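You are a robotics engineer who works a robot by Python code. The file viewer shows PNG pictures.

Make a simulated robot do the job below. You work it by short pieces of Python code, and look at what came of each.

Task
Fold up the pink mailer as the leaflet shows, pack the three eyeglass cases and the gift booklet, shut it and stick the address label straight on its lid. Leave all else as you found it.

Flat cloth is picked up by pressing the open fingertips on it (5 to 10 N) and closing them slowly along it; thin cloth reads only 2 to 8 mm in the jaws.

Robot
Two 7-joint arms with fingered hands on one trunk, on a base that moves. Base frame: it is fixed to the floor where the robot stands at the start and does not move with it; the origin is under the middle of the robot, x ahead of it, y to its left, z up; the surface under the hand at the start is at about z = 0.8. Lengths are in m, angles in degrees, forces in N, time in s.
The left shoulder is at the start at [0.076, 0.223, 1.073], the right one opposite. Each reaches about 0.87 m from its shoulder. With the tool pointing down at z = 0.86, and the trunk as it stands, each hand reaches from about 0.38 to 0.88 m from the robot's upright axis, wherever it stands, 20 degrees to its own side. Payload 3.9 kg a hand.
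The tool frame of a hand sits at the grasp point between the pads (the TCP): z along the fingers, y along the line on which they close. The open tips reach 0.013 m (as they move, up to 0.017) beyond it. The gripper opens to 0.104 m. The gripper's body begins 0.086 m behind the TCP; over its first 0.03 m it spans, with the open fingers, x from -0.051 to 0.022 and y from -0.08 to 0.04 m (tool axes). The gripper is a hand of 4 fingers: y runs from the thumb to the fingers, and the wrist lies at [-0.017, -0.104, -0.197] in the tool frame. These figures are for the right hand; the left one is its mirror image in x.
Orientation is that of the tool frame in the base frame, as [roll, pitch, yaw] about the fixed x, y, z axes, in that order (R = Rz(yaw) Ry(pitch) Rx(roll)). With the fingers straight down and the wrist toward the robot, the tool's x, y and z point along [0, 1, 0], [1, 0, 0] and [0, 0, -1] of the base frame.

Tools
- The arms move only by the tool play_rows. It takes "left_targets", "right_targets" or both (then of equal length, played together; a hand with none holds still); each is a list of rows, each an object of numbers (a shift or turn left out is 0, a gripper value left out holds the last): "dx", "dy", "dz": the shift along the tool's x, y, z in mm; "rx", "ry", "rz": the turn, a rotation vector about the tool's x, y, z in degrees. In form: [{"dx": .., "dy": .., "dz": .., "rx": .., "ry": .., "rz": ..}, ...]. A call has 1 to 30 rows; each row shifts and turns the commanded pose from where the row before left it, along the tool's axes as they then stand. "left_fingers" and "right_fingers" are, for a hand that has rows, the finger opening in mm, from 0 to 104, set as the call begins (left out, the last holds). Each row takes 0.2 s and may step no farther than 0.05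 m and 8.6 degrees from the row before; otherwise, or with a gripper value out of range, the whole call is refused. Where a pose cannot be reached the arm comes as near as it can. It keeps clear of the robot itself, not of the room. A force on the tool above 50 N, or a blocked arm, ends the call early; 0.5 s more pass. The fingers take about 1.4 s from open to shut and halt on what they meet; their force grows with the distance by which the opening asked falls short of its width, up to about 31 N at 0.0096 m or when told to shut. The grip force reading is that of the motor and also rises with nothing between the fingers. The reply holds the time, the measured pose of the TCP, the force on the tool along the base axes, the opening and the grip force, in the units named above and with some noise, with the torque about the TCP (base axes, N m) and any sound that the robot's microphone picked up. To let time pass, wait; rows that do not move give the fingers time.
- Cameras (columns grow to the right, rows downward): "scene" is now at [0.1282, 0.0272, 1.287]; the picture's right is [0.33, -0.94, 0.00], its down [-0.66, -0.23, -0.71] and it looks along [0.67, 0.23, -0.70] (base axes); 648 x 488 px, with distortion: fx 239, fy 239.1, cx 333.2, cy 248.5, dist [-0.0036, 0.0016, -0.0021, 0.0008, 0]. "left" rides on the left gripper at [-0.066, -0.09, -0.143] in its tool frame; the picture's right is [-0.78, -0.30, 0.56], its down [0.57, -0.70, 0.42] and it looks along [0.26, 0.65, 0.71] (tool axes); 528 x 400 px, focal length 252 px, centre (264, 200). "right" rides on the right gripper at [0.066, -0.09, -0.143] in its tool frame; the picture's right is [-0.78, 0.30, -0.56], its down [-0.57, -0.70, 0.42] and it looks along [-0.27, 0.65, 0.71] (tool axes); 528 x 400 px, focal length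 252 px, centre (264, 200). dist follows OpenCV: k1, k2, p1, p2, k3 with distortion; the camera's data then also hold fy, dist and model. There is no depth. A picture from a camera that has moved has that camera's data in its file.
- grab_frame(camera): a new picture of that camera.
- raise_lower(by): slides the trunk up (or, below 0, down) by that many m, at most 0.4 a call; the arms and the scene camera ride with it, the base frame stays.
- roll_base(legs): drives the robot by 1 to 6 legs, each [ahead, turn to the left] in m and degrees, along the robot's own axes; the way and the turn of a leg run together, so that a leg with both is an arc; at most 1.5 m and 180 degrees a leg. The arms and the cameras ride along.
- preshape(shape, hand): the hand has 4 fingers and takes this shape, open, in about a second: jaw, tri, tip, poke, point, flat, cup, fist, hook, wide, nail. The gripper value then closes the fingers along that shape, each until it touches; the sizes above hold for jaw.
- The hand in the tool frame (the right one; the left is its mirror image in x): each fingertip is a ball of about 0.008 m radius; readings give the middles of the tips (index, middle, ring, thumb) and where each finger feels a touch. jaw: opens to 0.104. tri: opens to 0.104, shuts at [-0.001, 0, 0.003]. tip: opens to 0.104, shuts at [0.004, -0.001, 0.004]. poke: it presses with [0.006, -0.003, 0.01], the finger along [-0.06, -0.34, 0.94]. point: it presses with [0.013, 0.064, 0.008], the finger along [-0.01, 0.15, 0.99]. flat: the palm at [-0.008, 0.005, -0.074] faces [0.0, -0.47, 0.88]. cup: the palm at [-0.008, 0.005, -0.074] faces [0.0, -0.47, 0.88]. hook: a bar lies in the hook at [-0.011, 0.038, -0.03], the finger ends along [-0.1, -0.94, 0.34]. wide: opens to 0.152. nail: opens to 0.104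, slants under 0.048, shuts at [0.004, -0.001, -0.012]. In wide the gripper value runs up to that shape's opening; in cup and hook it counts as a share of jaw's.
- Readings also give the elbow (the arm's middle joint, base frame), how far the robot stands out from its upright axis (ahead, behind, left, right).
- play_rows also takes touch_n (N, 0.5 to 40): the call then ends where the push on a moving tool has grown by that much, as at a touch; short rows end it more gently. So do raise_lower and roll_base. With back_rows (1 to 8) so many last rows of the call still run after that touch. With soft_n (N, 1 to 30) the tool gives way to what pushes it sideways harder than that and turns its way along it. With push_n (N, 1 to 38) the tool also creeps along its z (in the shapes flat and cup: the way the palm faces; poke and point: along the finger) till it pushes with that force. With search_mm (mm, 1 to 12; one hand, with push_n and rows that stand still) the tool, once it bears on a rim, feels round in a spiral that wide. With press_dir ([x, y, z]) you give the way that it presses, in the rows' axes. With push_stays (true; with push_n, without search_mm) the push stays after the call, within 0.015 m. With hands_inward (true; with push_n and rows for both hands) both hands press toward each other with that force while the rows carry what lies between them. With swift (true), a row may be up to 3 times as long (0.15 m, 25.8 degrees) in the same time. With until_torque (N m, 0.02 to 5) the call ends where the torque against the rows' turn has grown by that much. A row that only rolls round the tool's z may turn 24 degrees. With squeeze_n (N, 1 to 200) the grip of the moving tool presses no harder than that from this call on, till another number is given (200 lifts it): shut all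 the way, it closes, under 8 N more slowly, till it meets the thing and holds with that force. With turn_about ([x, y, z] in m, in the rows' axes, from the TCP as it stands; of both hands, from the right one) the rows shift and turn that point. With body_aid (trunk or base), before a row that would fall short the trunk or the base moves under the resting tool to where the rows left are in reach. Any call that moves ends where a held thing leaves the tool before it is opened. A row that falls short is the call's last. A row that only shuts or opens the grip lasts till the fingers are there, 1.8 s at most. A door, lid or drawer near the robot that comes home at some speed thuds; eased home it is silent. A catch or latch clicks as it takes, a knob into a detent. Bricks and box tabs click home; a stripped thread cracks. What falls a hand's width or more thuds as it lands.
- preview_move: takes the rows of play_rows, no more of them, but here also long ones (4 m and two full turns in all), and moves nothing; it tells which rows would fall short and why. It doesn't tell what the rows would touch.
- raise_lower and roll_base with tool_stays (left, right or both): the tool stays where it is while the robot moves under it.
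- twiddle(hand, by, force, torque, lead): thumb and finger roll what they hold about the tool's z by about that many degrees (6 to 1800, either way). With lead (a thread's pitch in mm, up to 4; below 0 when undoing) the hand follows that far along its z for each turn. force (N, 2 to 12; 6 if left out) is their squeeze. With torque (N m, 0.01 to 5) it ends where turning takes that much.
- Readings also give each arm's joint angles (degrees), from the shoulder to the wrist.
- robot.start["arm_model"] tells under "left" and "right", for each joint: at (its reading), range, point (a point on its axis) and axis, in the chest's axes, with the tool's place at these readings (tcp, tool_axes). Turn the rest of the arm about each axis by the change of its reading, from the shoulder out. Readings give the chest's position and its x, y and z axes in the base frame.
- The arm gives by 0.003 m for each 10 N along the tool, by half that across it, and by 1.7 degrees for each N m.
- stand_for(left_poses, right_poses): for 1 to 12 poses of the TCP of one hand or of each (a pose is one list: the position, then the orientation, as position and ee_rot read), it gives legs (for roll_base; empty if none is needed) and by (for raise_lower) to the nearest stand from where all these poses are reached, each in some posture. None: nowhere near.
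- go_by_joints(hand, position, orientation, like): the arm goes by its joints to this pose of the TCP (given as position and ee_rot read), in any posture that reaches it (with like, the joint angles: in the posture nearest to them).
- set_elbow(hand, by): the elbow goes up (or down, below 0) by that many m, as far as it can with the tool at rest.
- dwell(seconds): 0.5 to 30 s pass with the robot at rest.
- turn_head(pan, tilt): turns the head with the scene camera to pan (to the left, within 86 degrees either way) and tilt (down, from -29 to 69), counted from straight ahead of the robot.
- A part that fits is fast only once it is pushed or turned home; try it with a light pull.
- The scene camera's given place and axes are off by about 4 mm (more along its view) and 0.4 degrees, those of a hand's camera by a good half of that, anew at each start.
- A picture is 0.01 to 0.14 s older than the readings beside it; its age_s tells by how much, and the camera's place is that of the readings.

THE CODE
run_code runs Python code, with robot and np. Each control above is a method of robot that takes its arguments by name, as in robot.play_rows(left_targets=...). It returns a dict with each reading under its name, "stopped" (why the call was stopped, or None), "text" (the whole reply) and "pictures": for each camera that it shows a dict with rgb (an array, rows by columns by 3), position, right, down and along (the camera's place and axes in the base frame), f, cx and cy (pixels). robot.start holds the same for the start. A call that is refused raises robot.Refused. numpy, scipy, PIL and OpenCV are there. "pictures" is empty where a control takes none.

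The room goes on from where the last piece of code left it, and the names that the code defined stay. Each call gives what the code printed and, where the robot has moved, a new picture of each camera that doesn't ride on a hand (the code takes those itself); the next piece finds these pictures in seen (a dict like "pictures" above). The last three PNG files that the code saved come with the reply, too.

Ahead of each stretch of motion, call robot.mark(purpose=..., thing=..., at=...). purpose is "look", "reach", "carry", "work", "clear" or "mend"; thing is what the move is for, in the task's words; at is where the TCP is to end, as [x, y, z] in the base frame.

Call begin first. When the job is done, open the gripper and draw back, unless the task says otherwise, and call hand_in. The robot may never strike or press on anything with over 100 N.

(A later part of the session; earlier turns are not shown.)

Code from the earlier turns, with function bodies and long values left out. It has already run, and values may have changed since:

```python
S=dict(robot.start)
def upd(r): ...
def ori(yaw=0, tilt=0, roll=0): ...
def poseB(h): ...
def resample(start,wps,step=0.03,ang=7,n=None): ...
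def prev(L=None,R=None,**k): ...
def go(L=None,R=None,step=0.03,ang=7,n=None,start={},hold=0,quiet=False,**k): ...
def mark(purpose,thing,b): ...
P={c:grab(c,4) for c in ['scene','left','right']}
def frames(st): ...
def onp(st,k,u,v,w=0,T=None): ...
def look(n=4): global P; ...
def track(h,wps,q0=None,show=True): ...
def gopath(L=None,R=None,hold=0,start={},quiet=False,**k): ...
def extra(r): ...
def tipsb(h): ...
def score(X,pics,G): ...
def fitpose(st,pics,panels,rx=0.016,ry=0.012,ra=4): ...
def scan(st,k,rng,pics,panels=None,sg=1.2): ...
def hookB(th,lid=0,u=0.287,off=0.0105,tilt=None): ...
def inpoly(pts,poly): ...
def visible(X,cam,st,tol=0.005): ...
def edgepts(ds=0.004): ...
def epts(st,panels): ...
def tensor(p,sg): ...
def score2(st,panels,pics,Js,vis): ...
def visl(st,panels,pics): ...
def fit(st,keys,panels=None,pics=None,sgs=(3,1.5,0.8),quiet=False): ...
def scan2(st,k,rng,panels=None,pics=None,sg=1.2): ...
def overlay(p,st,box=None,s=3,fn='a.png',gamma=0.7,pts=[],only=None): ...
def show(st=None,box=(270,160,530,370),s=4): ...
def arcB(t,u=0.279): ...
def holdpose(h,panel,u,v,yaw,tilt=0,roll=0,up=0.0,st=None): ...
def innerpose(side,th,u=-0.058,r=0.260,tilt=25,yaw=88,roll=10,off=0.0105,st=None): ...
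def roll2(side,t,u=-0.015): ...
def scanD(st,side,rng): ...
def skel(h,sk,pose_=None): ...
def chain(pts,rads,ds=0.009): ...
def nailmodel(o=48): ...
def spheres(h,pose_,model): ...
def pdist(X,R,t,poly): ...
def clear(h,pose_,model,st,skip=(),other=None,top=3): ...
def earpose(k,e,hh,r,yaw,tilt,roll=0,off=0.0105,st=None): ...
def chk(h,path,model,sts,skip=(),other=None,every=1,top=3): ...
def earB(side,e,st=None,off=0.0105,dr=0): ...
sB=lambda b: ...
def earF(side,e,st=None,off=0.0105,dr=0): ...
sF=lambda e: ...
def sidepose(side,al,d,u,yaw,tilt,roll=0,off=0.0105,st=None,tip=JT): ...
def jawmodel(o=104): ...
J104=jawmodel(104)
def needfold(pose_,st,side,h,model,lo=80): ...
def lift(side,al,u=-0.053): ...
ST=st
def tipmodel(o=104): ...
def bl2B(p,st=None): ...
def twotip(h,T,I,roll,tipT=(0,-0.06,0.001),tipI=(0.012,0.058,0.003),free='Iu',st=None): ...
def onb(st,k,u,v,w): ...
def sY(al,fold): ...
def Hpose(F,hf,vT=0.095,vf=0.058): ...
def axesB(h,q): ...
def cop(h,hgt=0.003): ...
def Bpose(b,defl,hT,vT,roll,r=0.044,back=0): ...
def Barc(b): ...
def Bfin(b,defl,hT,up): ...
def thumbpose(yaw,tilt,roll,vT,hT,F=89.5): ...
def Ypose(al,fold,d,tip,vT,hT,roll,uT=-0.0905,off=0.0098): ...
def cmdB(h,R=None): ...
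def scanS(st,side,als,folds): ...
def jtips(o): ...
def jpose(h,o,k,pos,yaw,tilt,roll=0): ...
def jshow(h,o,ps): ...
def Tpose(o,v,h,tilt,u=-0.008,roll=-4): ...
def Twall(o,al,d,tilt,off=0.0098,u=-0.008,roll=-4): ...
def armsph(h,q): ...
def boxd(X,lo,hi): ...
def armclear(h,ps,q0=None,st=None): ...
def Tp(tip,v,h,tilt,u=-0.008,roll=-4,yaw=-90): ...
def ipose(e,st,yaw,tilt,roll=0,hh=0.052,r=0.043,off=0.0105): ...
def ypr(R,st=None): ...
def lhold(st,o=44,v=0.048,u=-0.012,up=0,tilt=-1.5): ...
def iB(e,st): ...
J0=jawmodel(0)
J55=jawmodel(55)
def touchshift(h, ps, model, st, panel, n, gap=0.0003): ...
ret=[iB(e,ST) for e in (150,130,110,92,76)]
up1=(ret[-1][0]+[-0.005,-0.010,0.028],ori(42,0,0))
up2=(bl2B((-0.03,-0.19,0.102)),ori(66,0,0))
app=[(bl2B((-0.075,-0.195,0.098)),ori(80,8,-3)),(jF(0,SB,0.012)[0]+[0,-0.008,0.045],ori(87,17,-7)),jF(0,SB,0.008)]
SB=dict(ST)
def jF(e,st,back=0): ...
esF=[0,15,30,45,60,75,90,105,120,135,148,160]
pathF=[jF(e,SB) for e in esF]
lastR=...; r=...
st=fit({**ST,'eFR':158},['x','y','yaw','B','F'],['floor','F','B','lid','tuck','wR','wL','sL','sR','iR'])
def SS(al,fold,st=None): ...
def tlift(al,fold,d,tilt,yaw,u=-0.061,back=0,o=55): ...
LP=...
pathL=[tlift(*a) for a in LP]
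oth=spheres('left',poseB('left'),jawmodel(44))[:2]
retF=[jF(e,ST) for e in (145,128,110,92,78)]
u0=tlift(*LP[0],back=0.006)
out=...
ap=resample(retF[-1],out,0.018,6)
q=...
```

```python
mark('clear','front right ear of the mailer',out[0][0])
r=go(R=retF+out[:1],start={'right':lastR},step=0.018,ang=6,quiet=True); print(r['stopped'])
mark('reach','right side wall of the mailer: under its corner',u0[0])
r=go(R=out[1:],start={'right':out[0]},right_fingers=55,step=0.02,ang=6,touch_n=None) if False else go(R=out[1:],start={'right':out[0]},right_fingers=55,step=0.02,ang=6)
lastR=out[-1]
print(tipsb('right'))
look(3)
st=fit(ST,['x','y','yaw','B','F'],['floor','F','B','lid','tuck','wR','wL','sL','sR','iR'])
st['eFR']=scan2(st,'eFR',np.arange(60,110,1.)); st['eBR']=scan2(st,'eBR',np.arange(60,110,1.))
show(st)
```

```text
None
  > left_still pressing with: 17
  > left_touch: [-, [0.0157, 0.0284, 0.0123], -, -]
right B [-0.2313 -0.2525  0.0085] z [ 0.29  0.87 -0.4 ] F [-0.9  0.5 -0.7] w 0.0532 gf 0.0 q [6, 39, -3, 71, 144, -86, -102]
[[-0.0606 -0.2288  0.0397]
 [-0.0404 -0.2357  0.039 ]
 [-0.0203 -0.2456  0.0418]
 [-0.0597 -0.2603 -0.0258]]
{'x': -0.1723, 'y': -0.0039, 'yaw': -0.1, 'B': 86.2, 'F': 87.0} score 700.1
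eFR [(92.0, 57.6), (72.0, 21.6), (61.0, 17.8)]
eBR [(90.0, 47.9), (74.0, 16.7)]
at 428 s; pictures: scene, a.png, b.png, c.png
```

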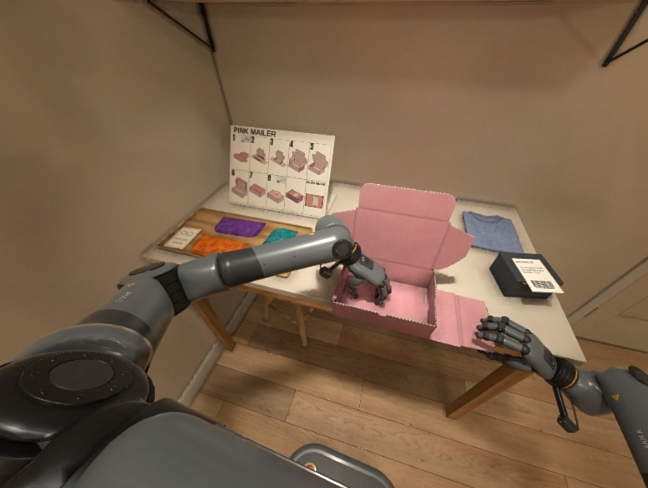

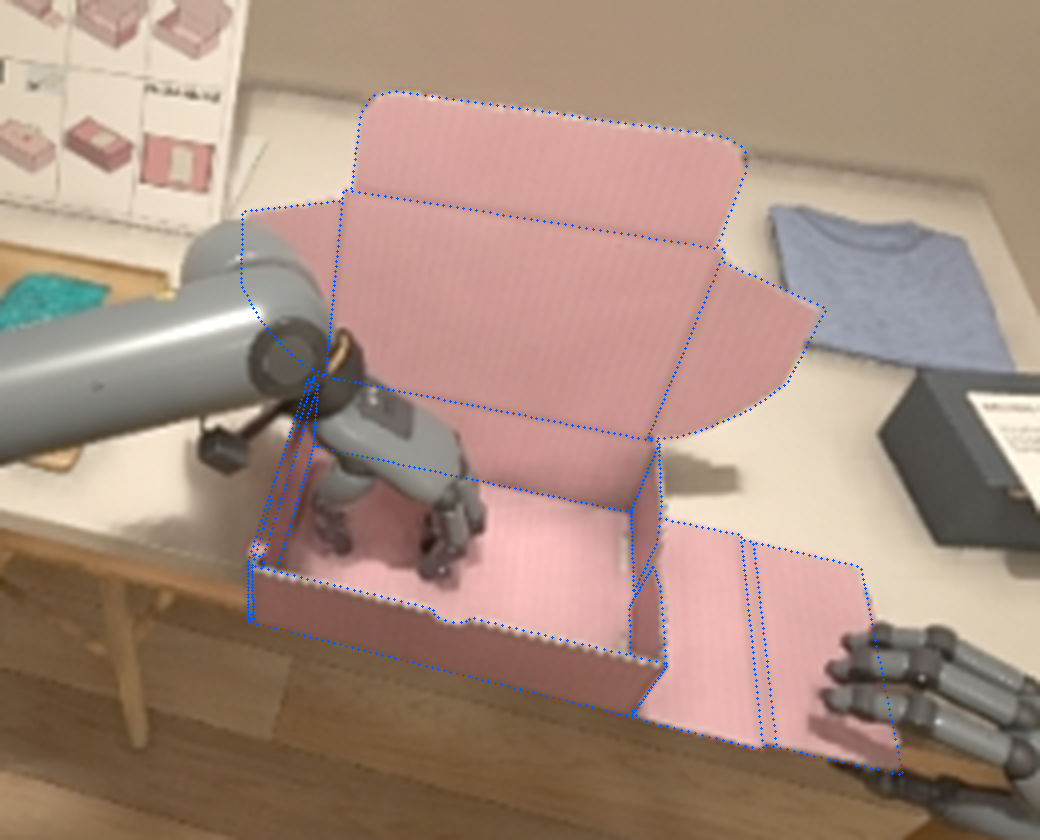

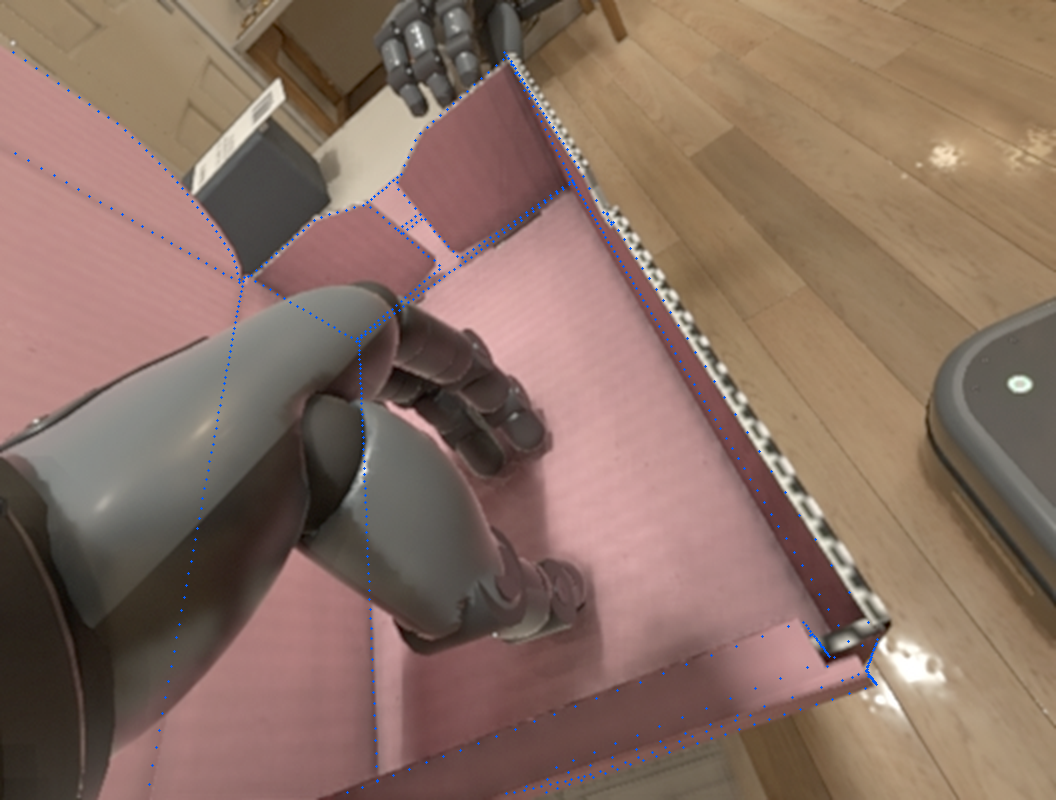

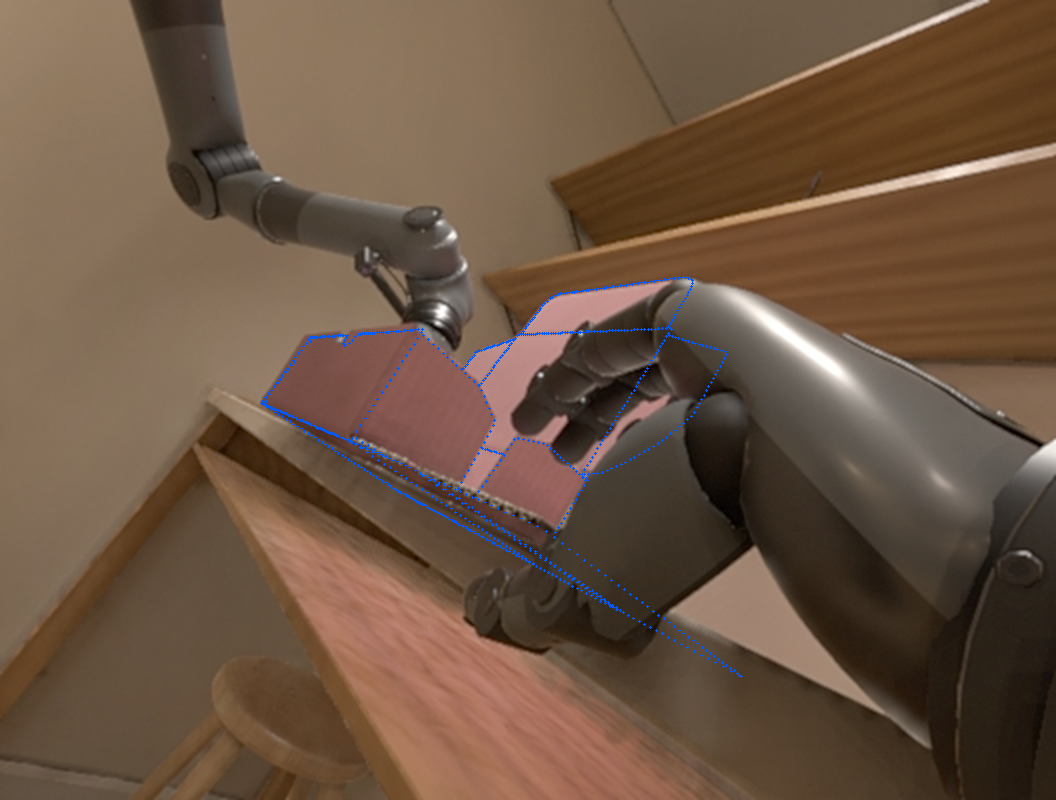

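```python
ST.update(st)
pathL=[tlift(*a) for a in LP]
mark('work','right side wall of the mailer: raise it and crease the inner panel',pathL[-1][0])
r=gopath(R=resample(lastR,pathL[1:],0.016,6),start={'right':lastR},hold=1); lastR=pathL[-1]
print(tipsb('right'))
look(3)
st=scanS(ST,'R',range(78,98,2),range(76,124,4))
st=fit(st,['x','y','yaw','B','F','sR','iR'],['floor','F','B','lid','tuck','wR','wL','sL','sR','iR'])
show(st)
```

```text
> left_still pressing with: 17
  > left_touch: [-, [0.0157, 0.028, 0.0126], -, -]
  > right_touch: [-, -, -, [0.0039, -0.0403, 0.0129]]
right B [-0.2294 -0.0496  0.1075] z [ 0.04  0.59 -0.81] F [-0.3 -0.9  1.1] w 0.0545 gf 0.1 q [22, 50, -27, 114, 114, -55, -59]
[[-0.0647 -0.0138  0.1254]
 [-0.0434 -0.016   0.1249]
 [-0.0215 -0.019   0.1289]
 [-0.0588 -0.0724  0.0841]]
[(57.6, 90, 88), (59.9, 94, 96), (62.4, 96, 92), (63.5, 90, 100), (64.3, 92, 96)]
{'x': -0.1732, 'y': -0.0041, 'yaw': -0.4, 'B': 85.4, 'F': 87.3, 'sR': 92.5, 'iR': 47.4} score 547.4
at 433 s; pictures: scene, a.png, b.png, c.png
```

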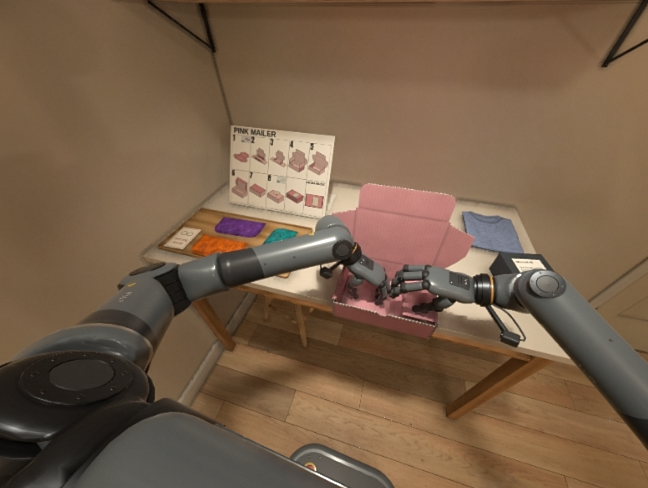

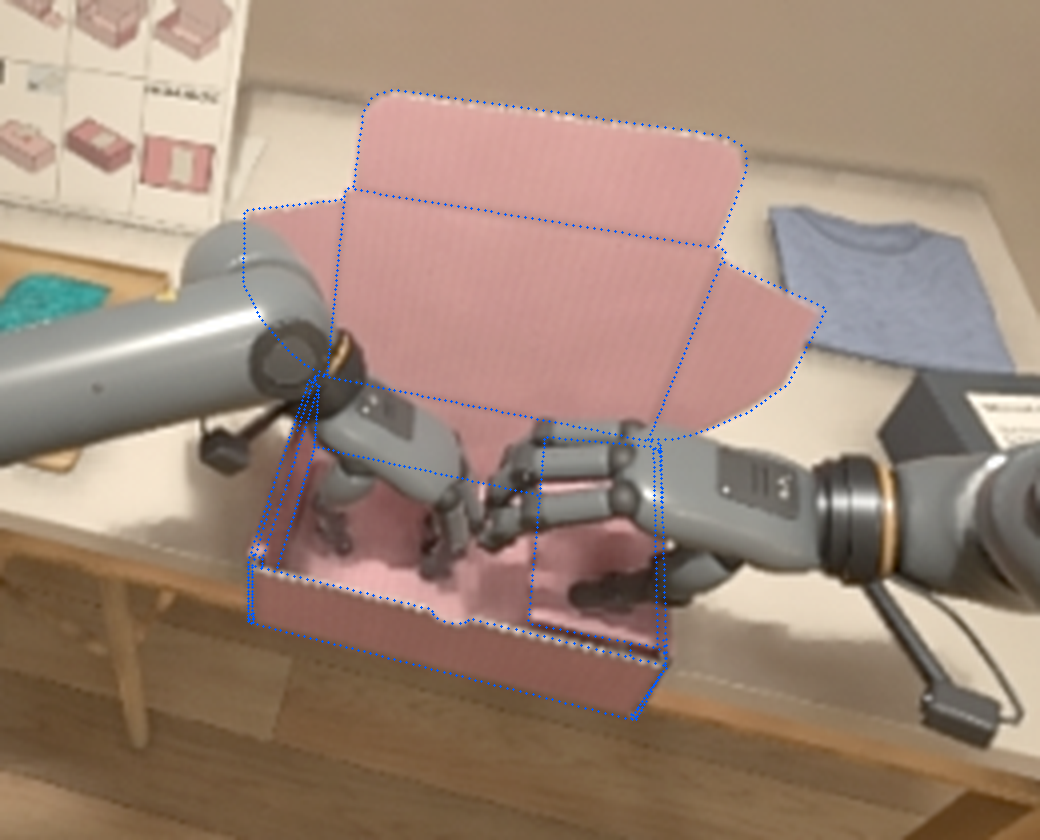

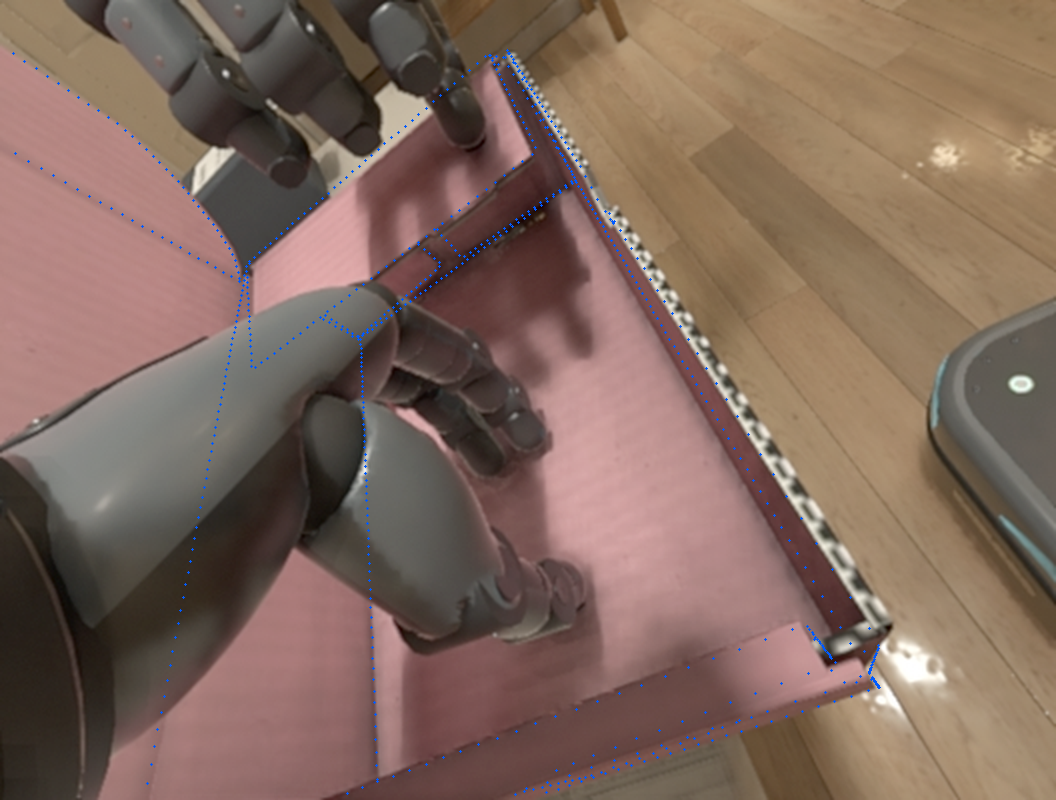

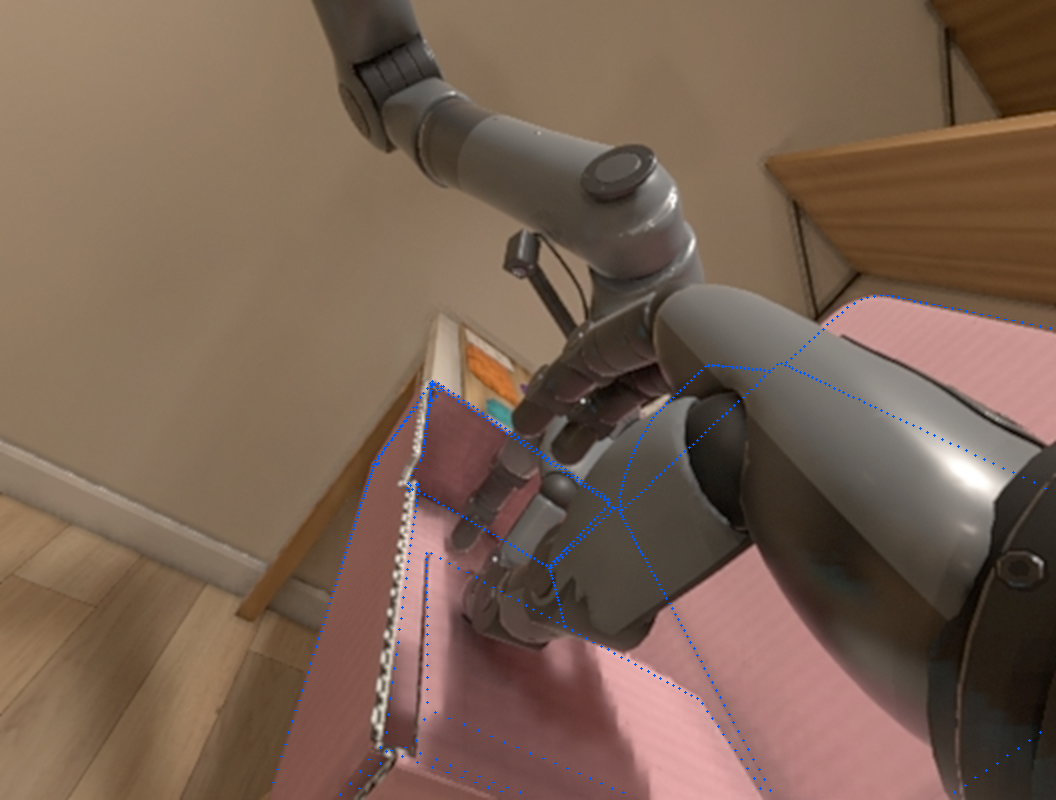

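```python
ST.update({k:st[k] for k in ('x','y','yaw','B','F')})
RP=[(88,80,0.048,39,86),(82,62,0.051,42,86),(68,54,0.053,45,87),(54,50,0.054,47,88),(42,46,0.054,48,88)]
rel=[tlift(*a) for a in RP]
def fpose(al,fold,d,tilt,u=-0.028,back=0,o=55,yaw=90,roll=4):
    s2=SS(al,fold); R=ori(ST['yaw']+yaw,tilt,roll); n=-frames(s2)['iR'][0][:,2]
    p=onp(s2,'iR',u,-(0.205+d),-0.0098)-R@jtips(o)['I']
    M={k:v for k,v in jawmodel(o).items() if k in('itip','mtip','rtip','index','middle','ring')}
    p,R=touchshift('right',(p-n*0.03,R),M,s2,'iR',n); return p+n*back,R
f0=fpose(48,53,0.054,47,back=0.016)
mid=((rel[-1][0]+f0[0])/2+np.array([0,-0.022,0.02]),f0[1])
pp=resample(rel[-1],[mid,f0],0.015); chk('right',pp,J55,SS(50,55)); chk('right',pp[-3:],J55,SS(44,48))
q=np.array(S['right_joint angles'])
for ps in rel[::2]+[mid,f0]:
    cl,q=armclear('right',ps,q); print(np.round(ps[0],3),np.round(q).astype(int).tolist(),cl[:2])
print(jshow('right',55,f0))
```

```text
0 [-0.229 -0.187  0.139] [('mtip-iR', 19), ('itip-iR', 20), ('rtip-iR', 22)]
1 [-0.224 -0.199  0.139] [('mtip-iR', 22), ('itip-iR', 23), ('rtip-iR', 26)]
2 [-0.218 -0.211  0.139] [('mtip-iR', 29), ('itip-iR', 30), ('rtip-iR', 32)]
3 [-0.213 -0.22   0.135] [('mtip-iR', 32), ('itip-iR', 33), ('rtip-iR', 35)]
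4 [-0.207 -0.22   0.122] [('mtip-iR', 27), ('itip-iR', 28), ('rtip-iR', 30)]
5 [-0.201 -0.221  0.11 ] [('mtip-iR', 24), ('itip-iR', 25), ('rtip-iR', 28)]
6 [-0.195 -0.221  0.098] [('mtip-iR', 22), ('itip-iR', 22), ('rtip-iR', 25)]
0 [-0.207 -0.22   0.122] [('mtip-iR', 10), ('itip-iR', 11), ('rtip-iR', 13)]
1 [-0.201 -0.221  0.11 ] [('mtip-iR', 4), ('itip-iR', 4), ('rtip-iR', 7)]
2 [-0.195 -0.221  0.098] [('mtip-iR', 3), ('itip-iR', 3), ('rtip-iR', 6)]
[-0.233 -0.054  0.125] [16, 39, -16, 116, 107, -65, -56] [('disp', 123), ('table', 148)]
[-0.234 -0.111  0.154] [12, 35, -2, 112, 114, -77, -59] [('disp', 120), ('table', 154)]
[-0.235 -0.174  0.139] [11, 35, 5, 103, 120, -87, -66] [('disp', 104), ('table', 127)]
[-0.215 -0.22   0.139] [18, 40, 4, 91, 125, -93, -66] [('disp', 80), ('table', 128)]
[-0.195 -0.221  0.098] [21, 38, 0, 81, 123, -94, -73] [('disp', 44), ('table', 87)]
{'T': [-0.022, -0.24, 0.071], 'I': [-0.028, -0.191, 0.122], 'M': [-0.007, -0.19, 0.12], 'R': [0.014, -0.193, 0.122]}
at 433 s; pictures: none, as the robot has not moved
```

```python
mark('reach','right inner panel of the mailer: fingertips behind it',f0[0])
r=go(R=rel+[mid,f0],start={'right':lastR},step=0.017,ang=6); lastR=f0
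print(tipsb('right'))
look(3)
st=scanS(ST,'R',range(36,72,2),range(36,80,3))
st=fit(st,['x','y','yaw','B','F','sR','iR'],['floor','F','B','lid','tuck','wR','wL','sL','sR','iR'])
st['eFR']=scan2(st,'eFR',np.arange(60,120,1.)); st['eBR']=scan2(st,'eBR',np.arange(60,120,1.))
show(st)
```

```text
> left_still pressing with: 17
  > left_touch: [-, [0.0164, 0.0283, 0.0134], -, -]
  > right_touch: [[0.0095, 0.0339, 0.0105], [-0.0148, 0.0343, 0.0132], -, -]
right B [-0.1935 -0.2209  0.0978] z [-0.04  0.74 -0.68] F [-0.2 -1.5  2.7] w 0.0568 gf 0.0 q [24, 47, -11, 80, 134, -88, -78]
[[-0.0277 -0.1889  0.1226]
 [-0.0058 -0.1896  0.1205]
 [ 0.0165 -0.1924  0.1221]
 [-0.021  -0.2398  0.0685]]
[(101.6, 38, 57), (101.7, 36, 63), (101.8, 36, 60), (101.9, 38, 60), (102.3, 36, 78)]
{'x': -0.173, 'y': -0.0042, 'yaw': -0.4, 'B': 85.6, 'F': 87.3, 'sR': 37.3, 'iR': 39.0} score 675.2
eFR [(92.0, 39.1), (62.0, 9.1)]
eBR [(90.0, 38.6), (74.0, 20.0)]
at 436 s; pictures: scene, a.png, b.png, c.png
```

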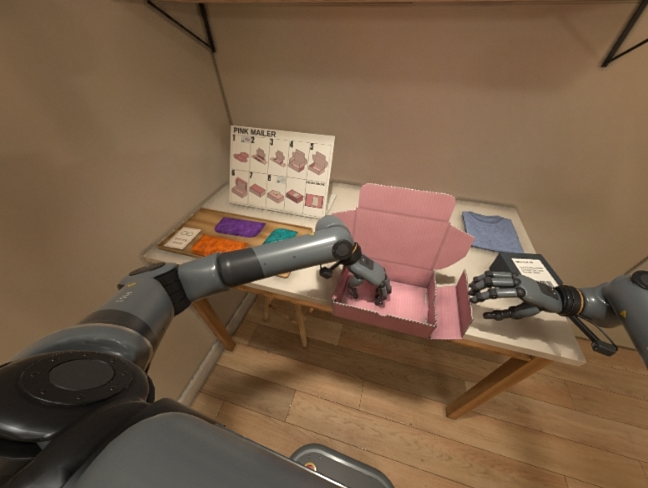

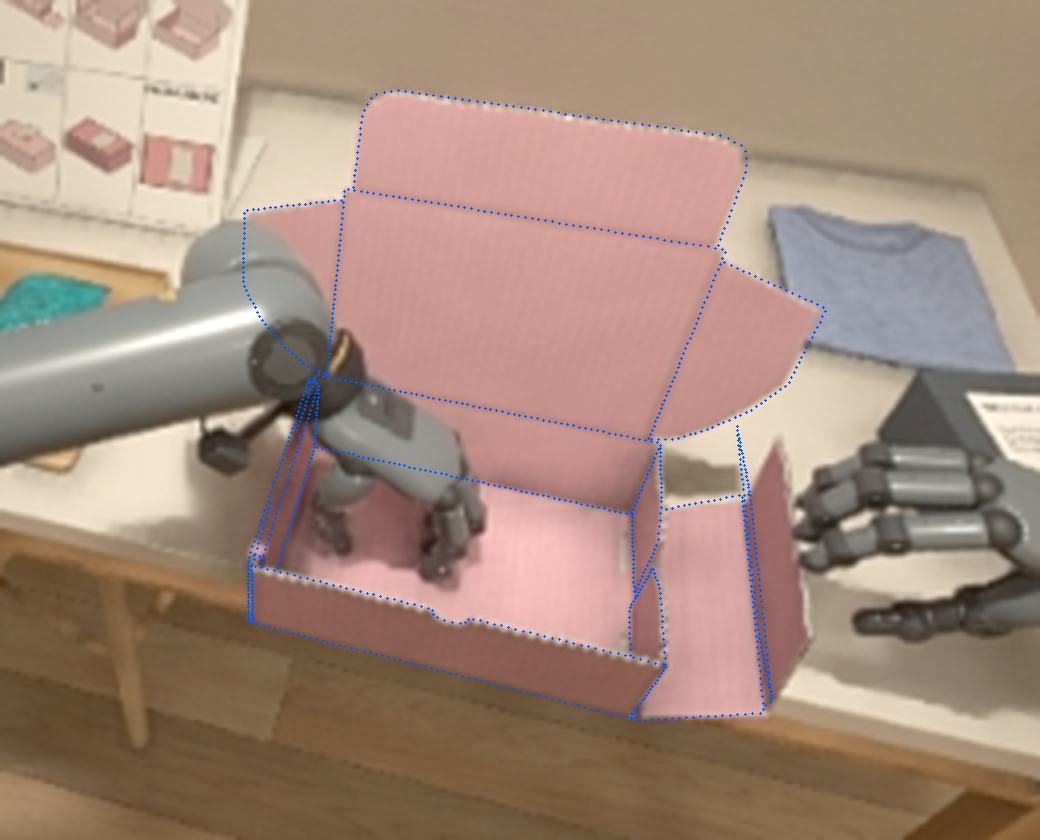

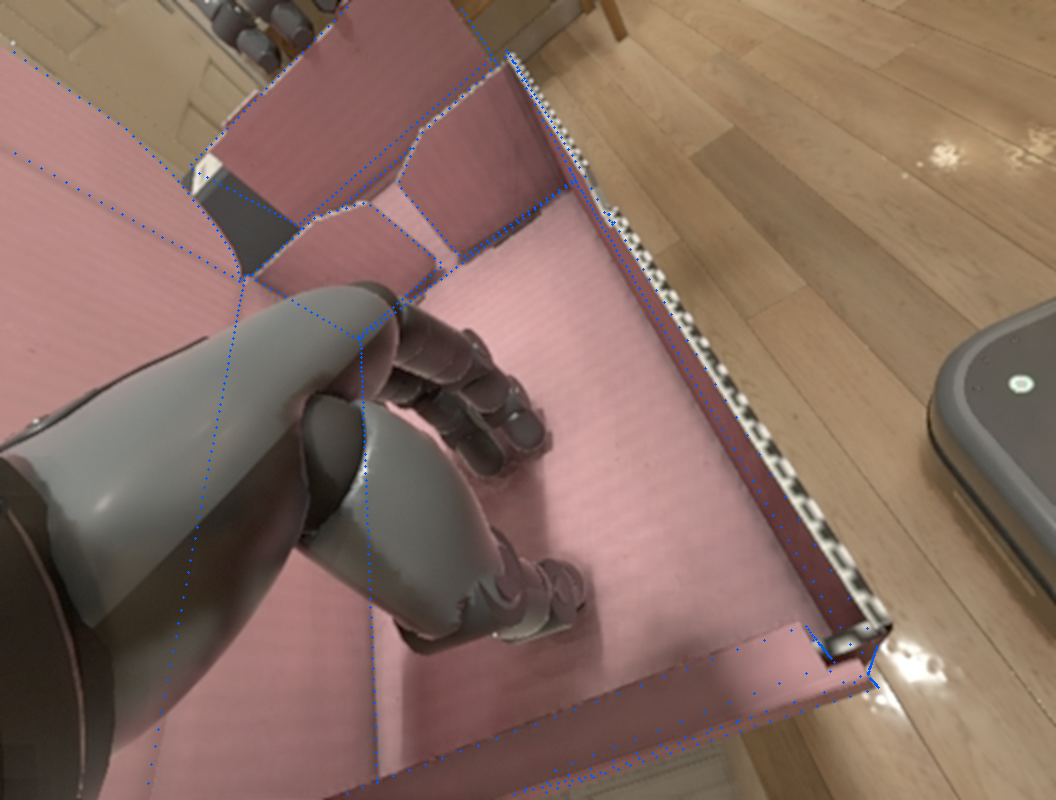

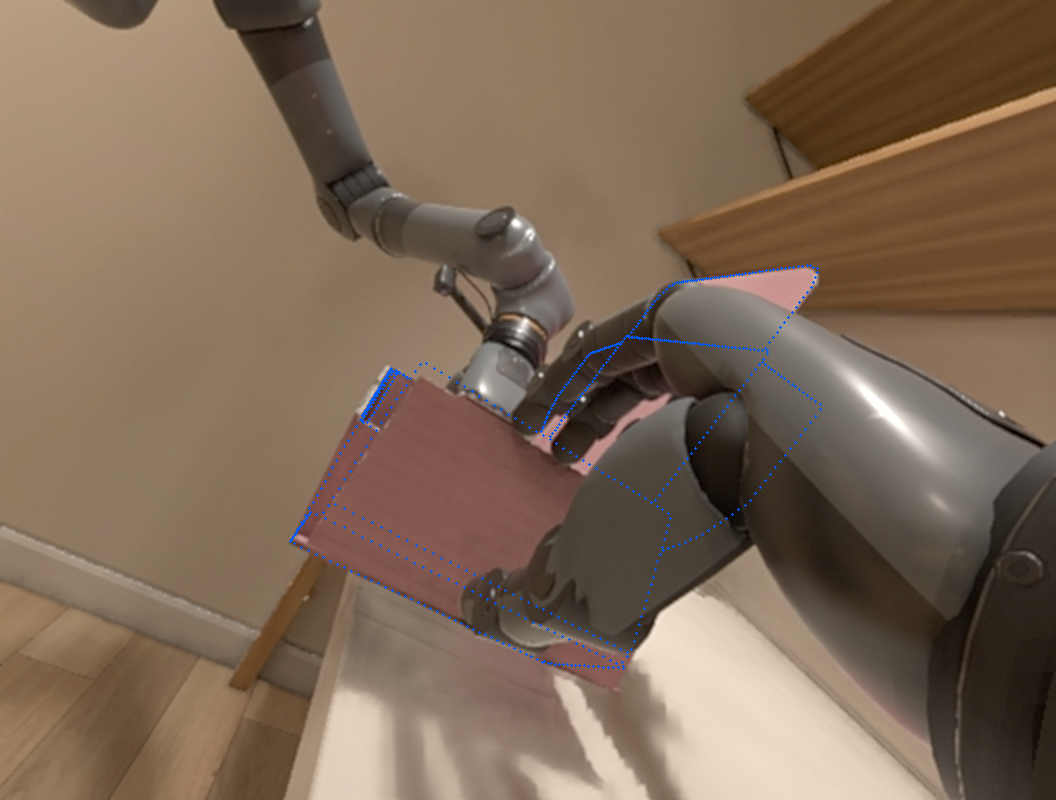

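```python
f1=fpose(40,46,0.052,47,back=0.002); print(jshow('right',55,f1))
m1=(f1[0]*0.4+lastR[0]*0.6+np.array([0,-0.007,0]),f1[1])
cl,q=armclear('right',f1); print(cl)
r=gopath(R=[m1,f1],start={'right':lastR},hold=1); lastR=f1
print(tipsb('right'))
look(3)
Js=None
st=scanS(ST,'R',range(34,58,1),range(36,64,2))
show(st)
```

```text
{'T': [-0.022, -0.248, 0.056], 'I': [-0.028, -0.199, 0.107], 'M': [-0.007, -0.199, 0.105], 'R': [0.014, -0.202, 0.107]}
[('disp', 40), ('table', 71), ('tray', 694)]
  > left_still pressing with: 17
  > left_touch: [-, [0.0156, 0.0282, 0.0132], -, -]
  > right_touch: [[0.0104, 0.034, 0.0111], [-0.0157, 0.0339, 0.013], -, -]
right B [-0.1934 -0.2301  0.0846] z [-0.05  0.73 -0.68] F [ 0.  -0.8  1.7] w 0.0567 gf 0.1 q [24, 46, -11, 76, 133, -90, -80]
[[-0.0266 -0.2005  0.1082]
 [-0.0062 -0.1996  0.1068]
 [ 0.0166 -0.2015  0.1088]
 [-0.0209 -0.249   0.0553]]
[(78.2, 35, 58), (78.7, 34, 58), (79.6, 35, 60), (81.3, 34, 60), (81.8, 34, 62)]
at 437 s; pictures: scene, a.png, b.png, c.png
```

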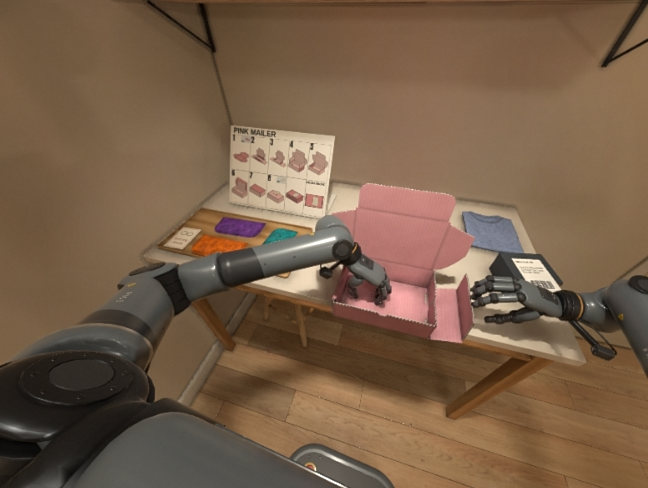

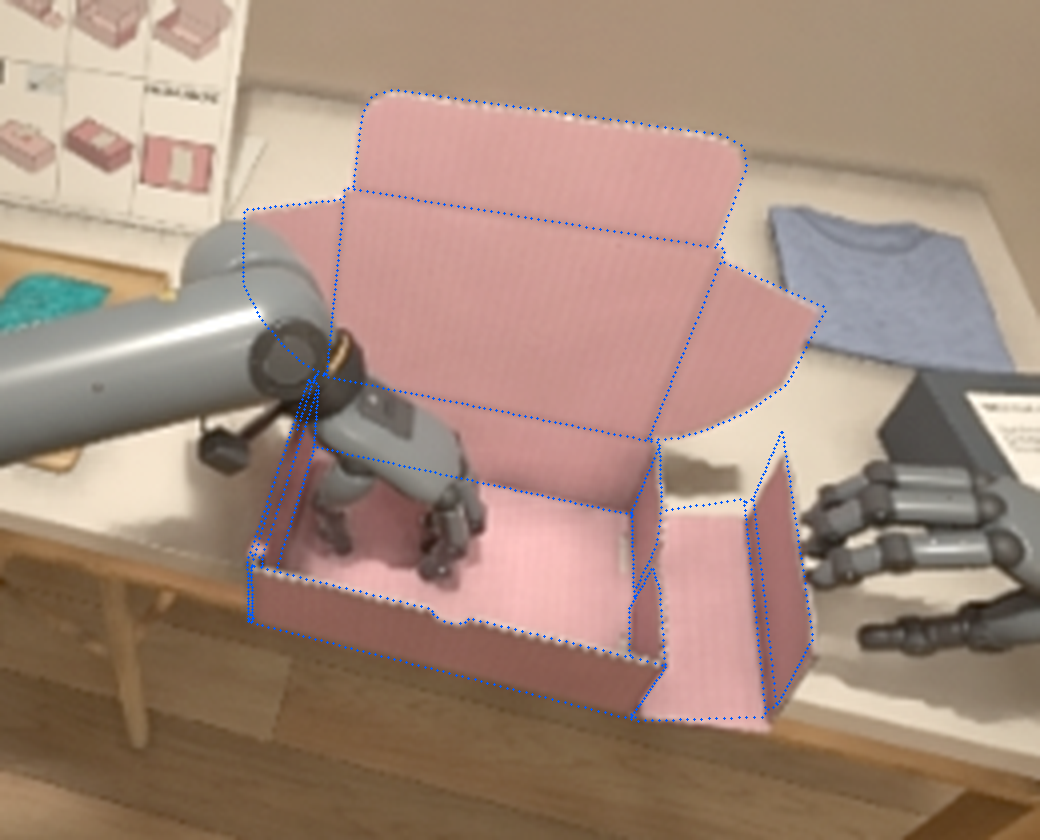

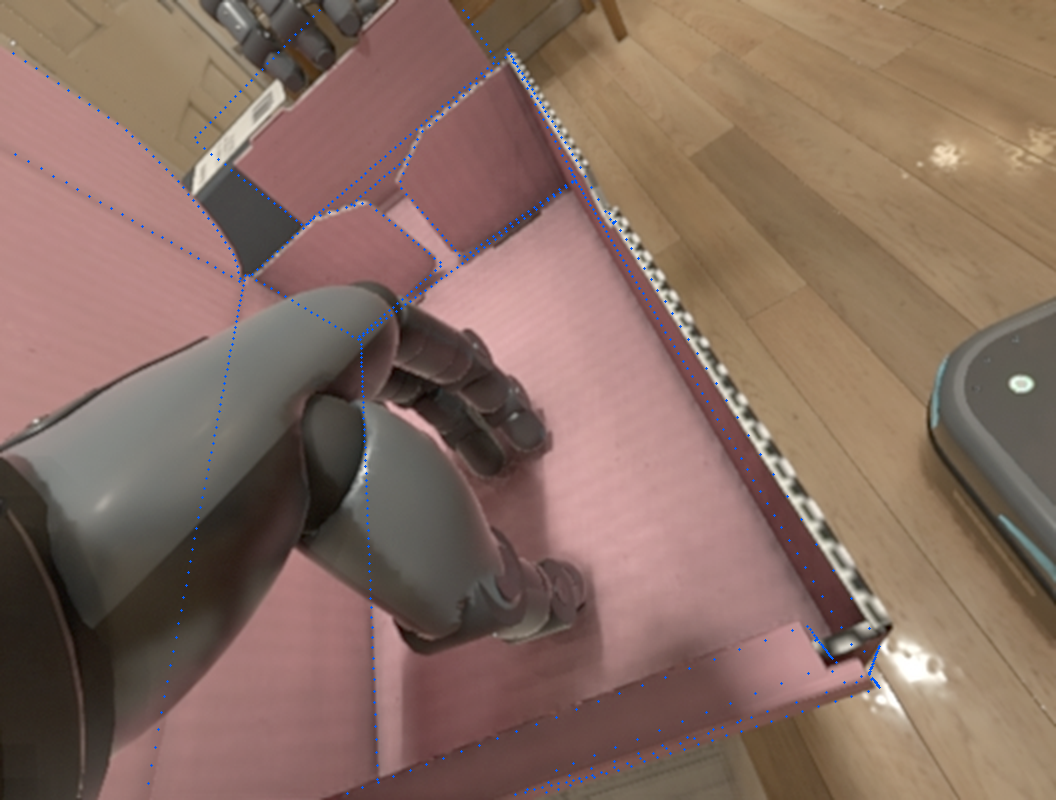

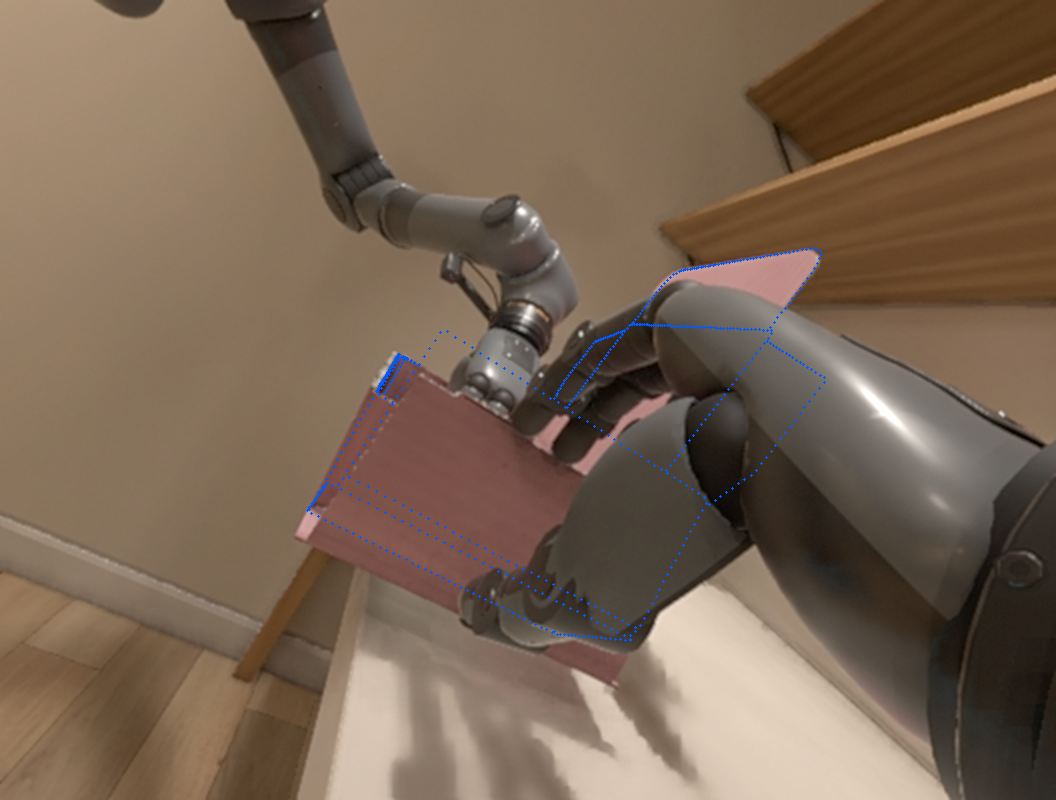

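```python
q=(lastR[0]+np.array([0,-0.026,0.018]),lastR[1])
mark('mend','right inner panel of the mailer: off its edge',q[0])
r=go(R=[(lastR[0]+np.array([0,-0.006,0.013]),lastR[1]),q],start={'right':lastR},n=3,hold=1); lastR=q
print(tipsb('right'))
look(3)
st=scanS(ST,'R',range(20,50,1),range(36,70,2))
st=fit(st,['sR','bR','iR'],['sR','iR'])
show(st)
```

```text
> left_still pressing with: 17
  > left_touch: [-, [0.0159, 0.0278, 0.0123], -, -]
right B [-0.1939 -0.255   0.1006] z [-0.04  0.73 -0.68] F [ 0.2 -0.  -0.5] w 0.0561 gf 0.0 q [25, 49, -10, 74, 135, -93, -80]
[[-0.0269 -0.2252  0.124 ]
 [-0.0065 -0.2244  0.1227]
 [ 0.0163 -0.2264  0.1247]
 [-0.0213 -0.2741  0.0714]]
[(110.0, 30, 50), (111.8, 31, 44), (112.2, 30, 46), (112.6, 31, 46), (113.4, 30, 48)]
{'sR': 30.0, 'bR': 24.7, 'iR': 22.3} score 130.2
at 439 s; pictures: scene, a.png, b.png, c.png
```

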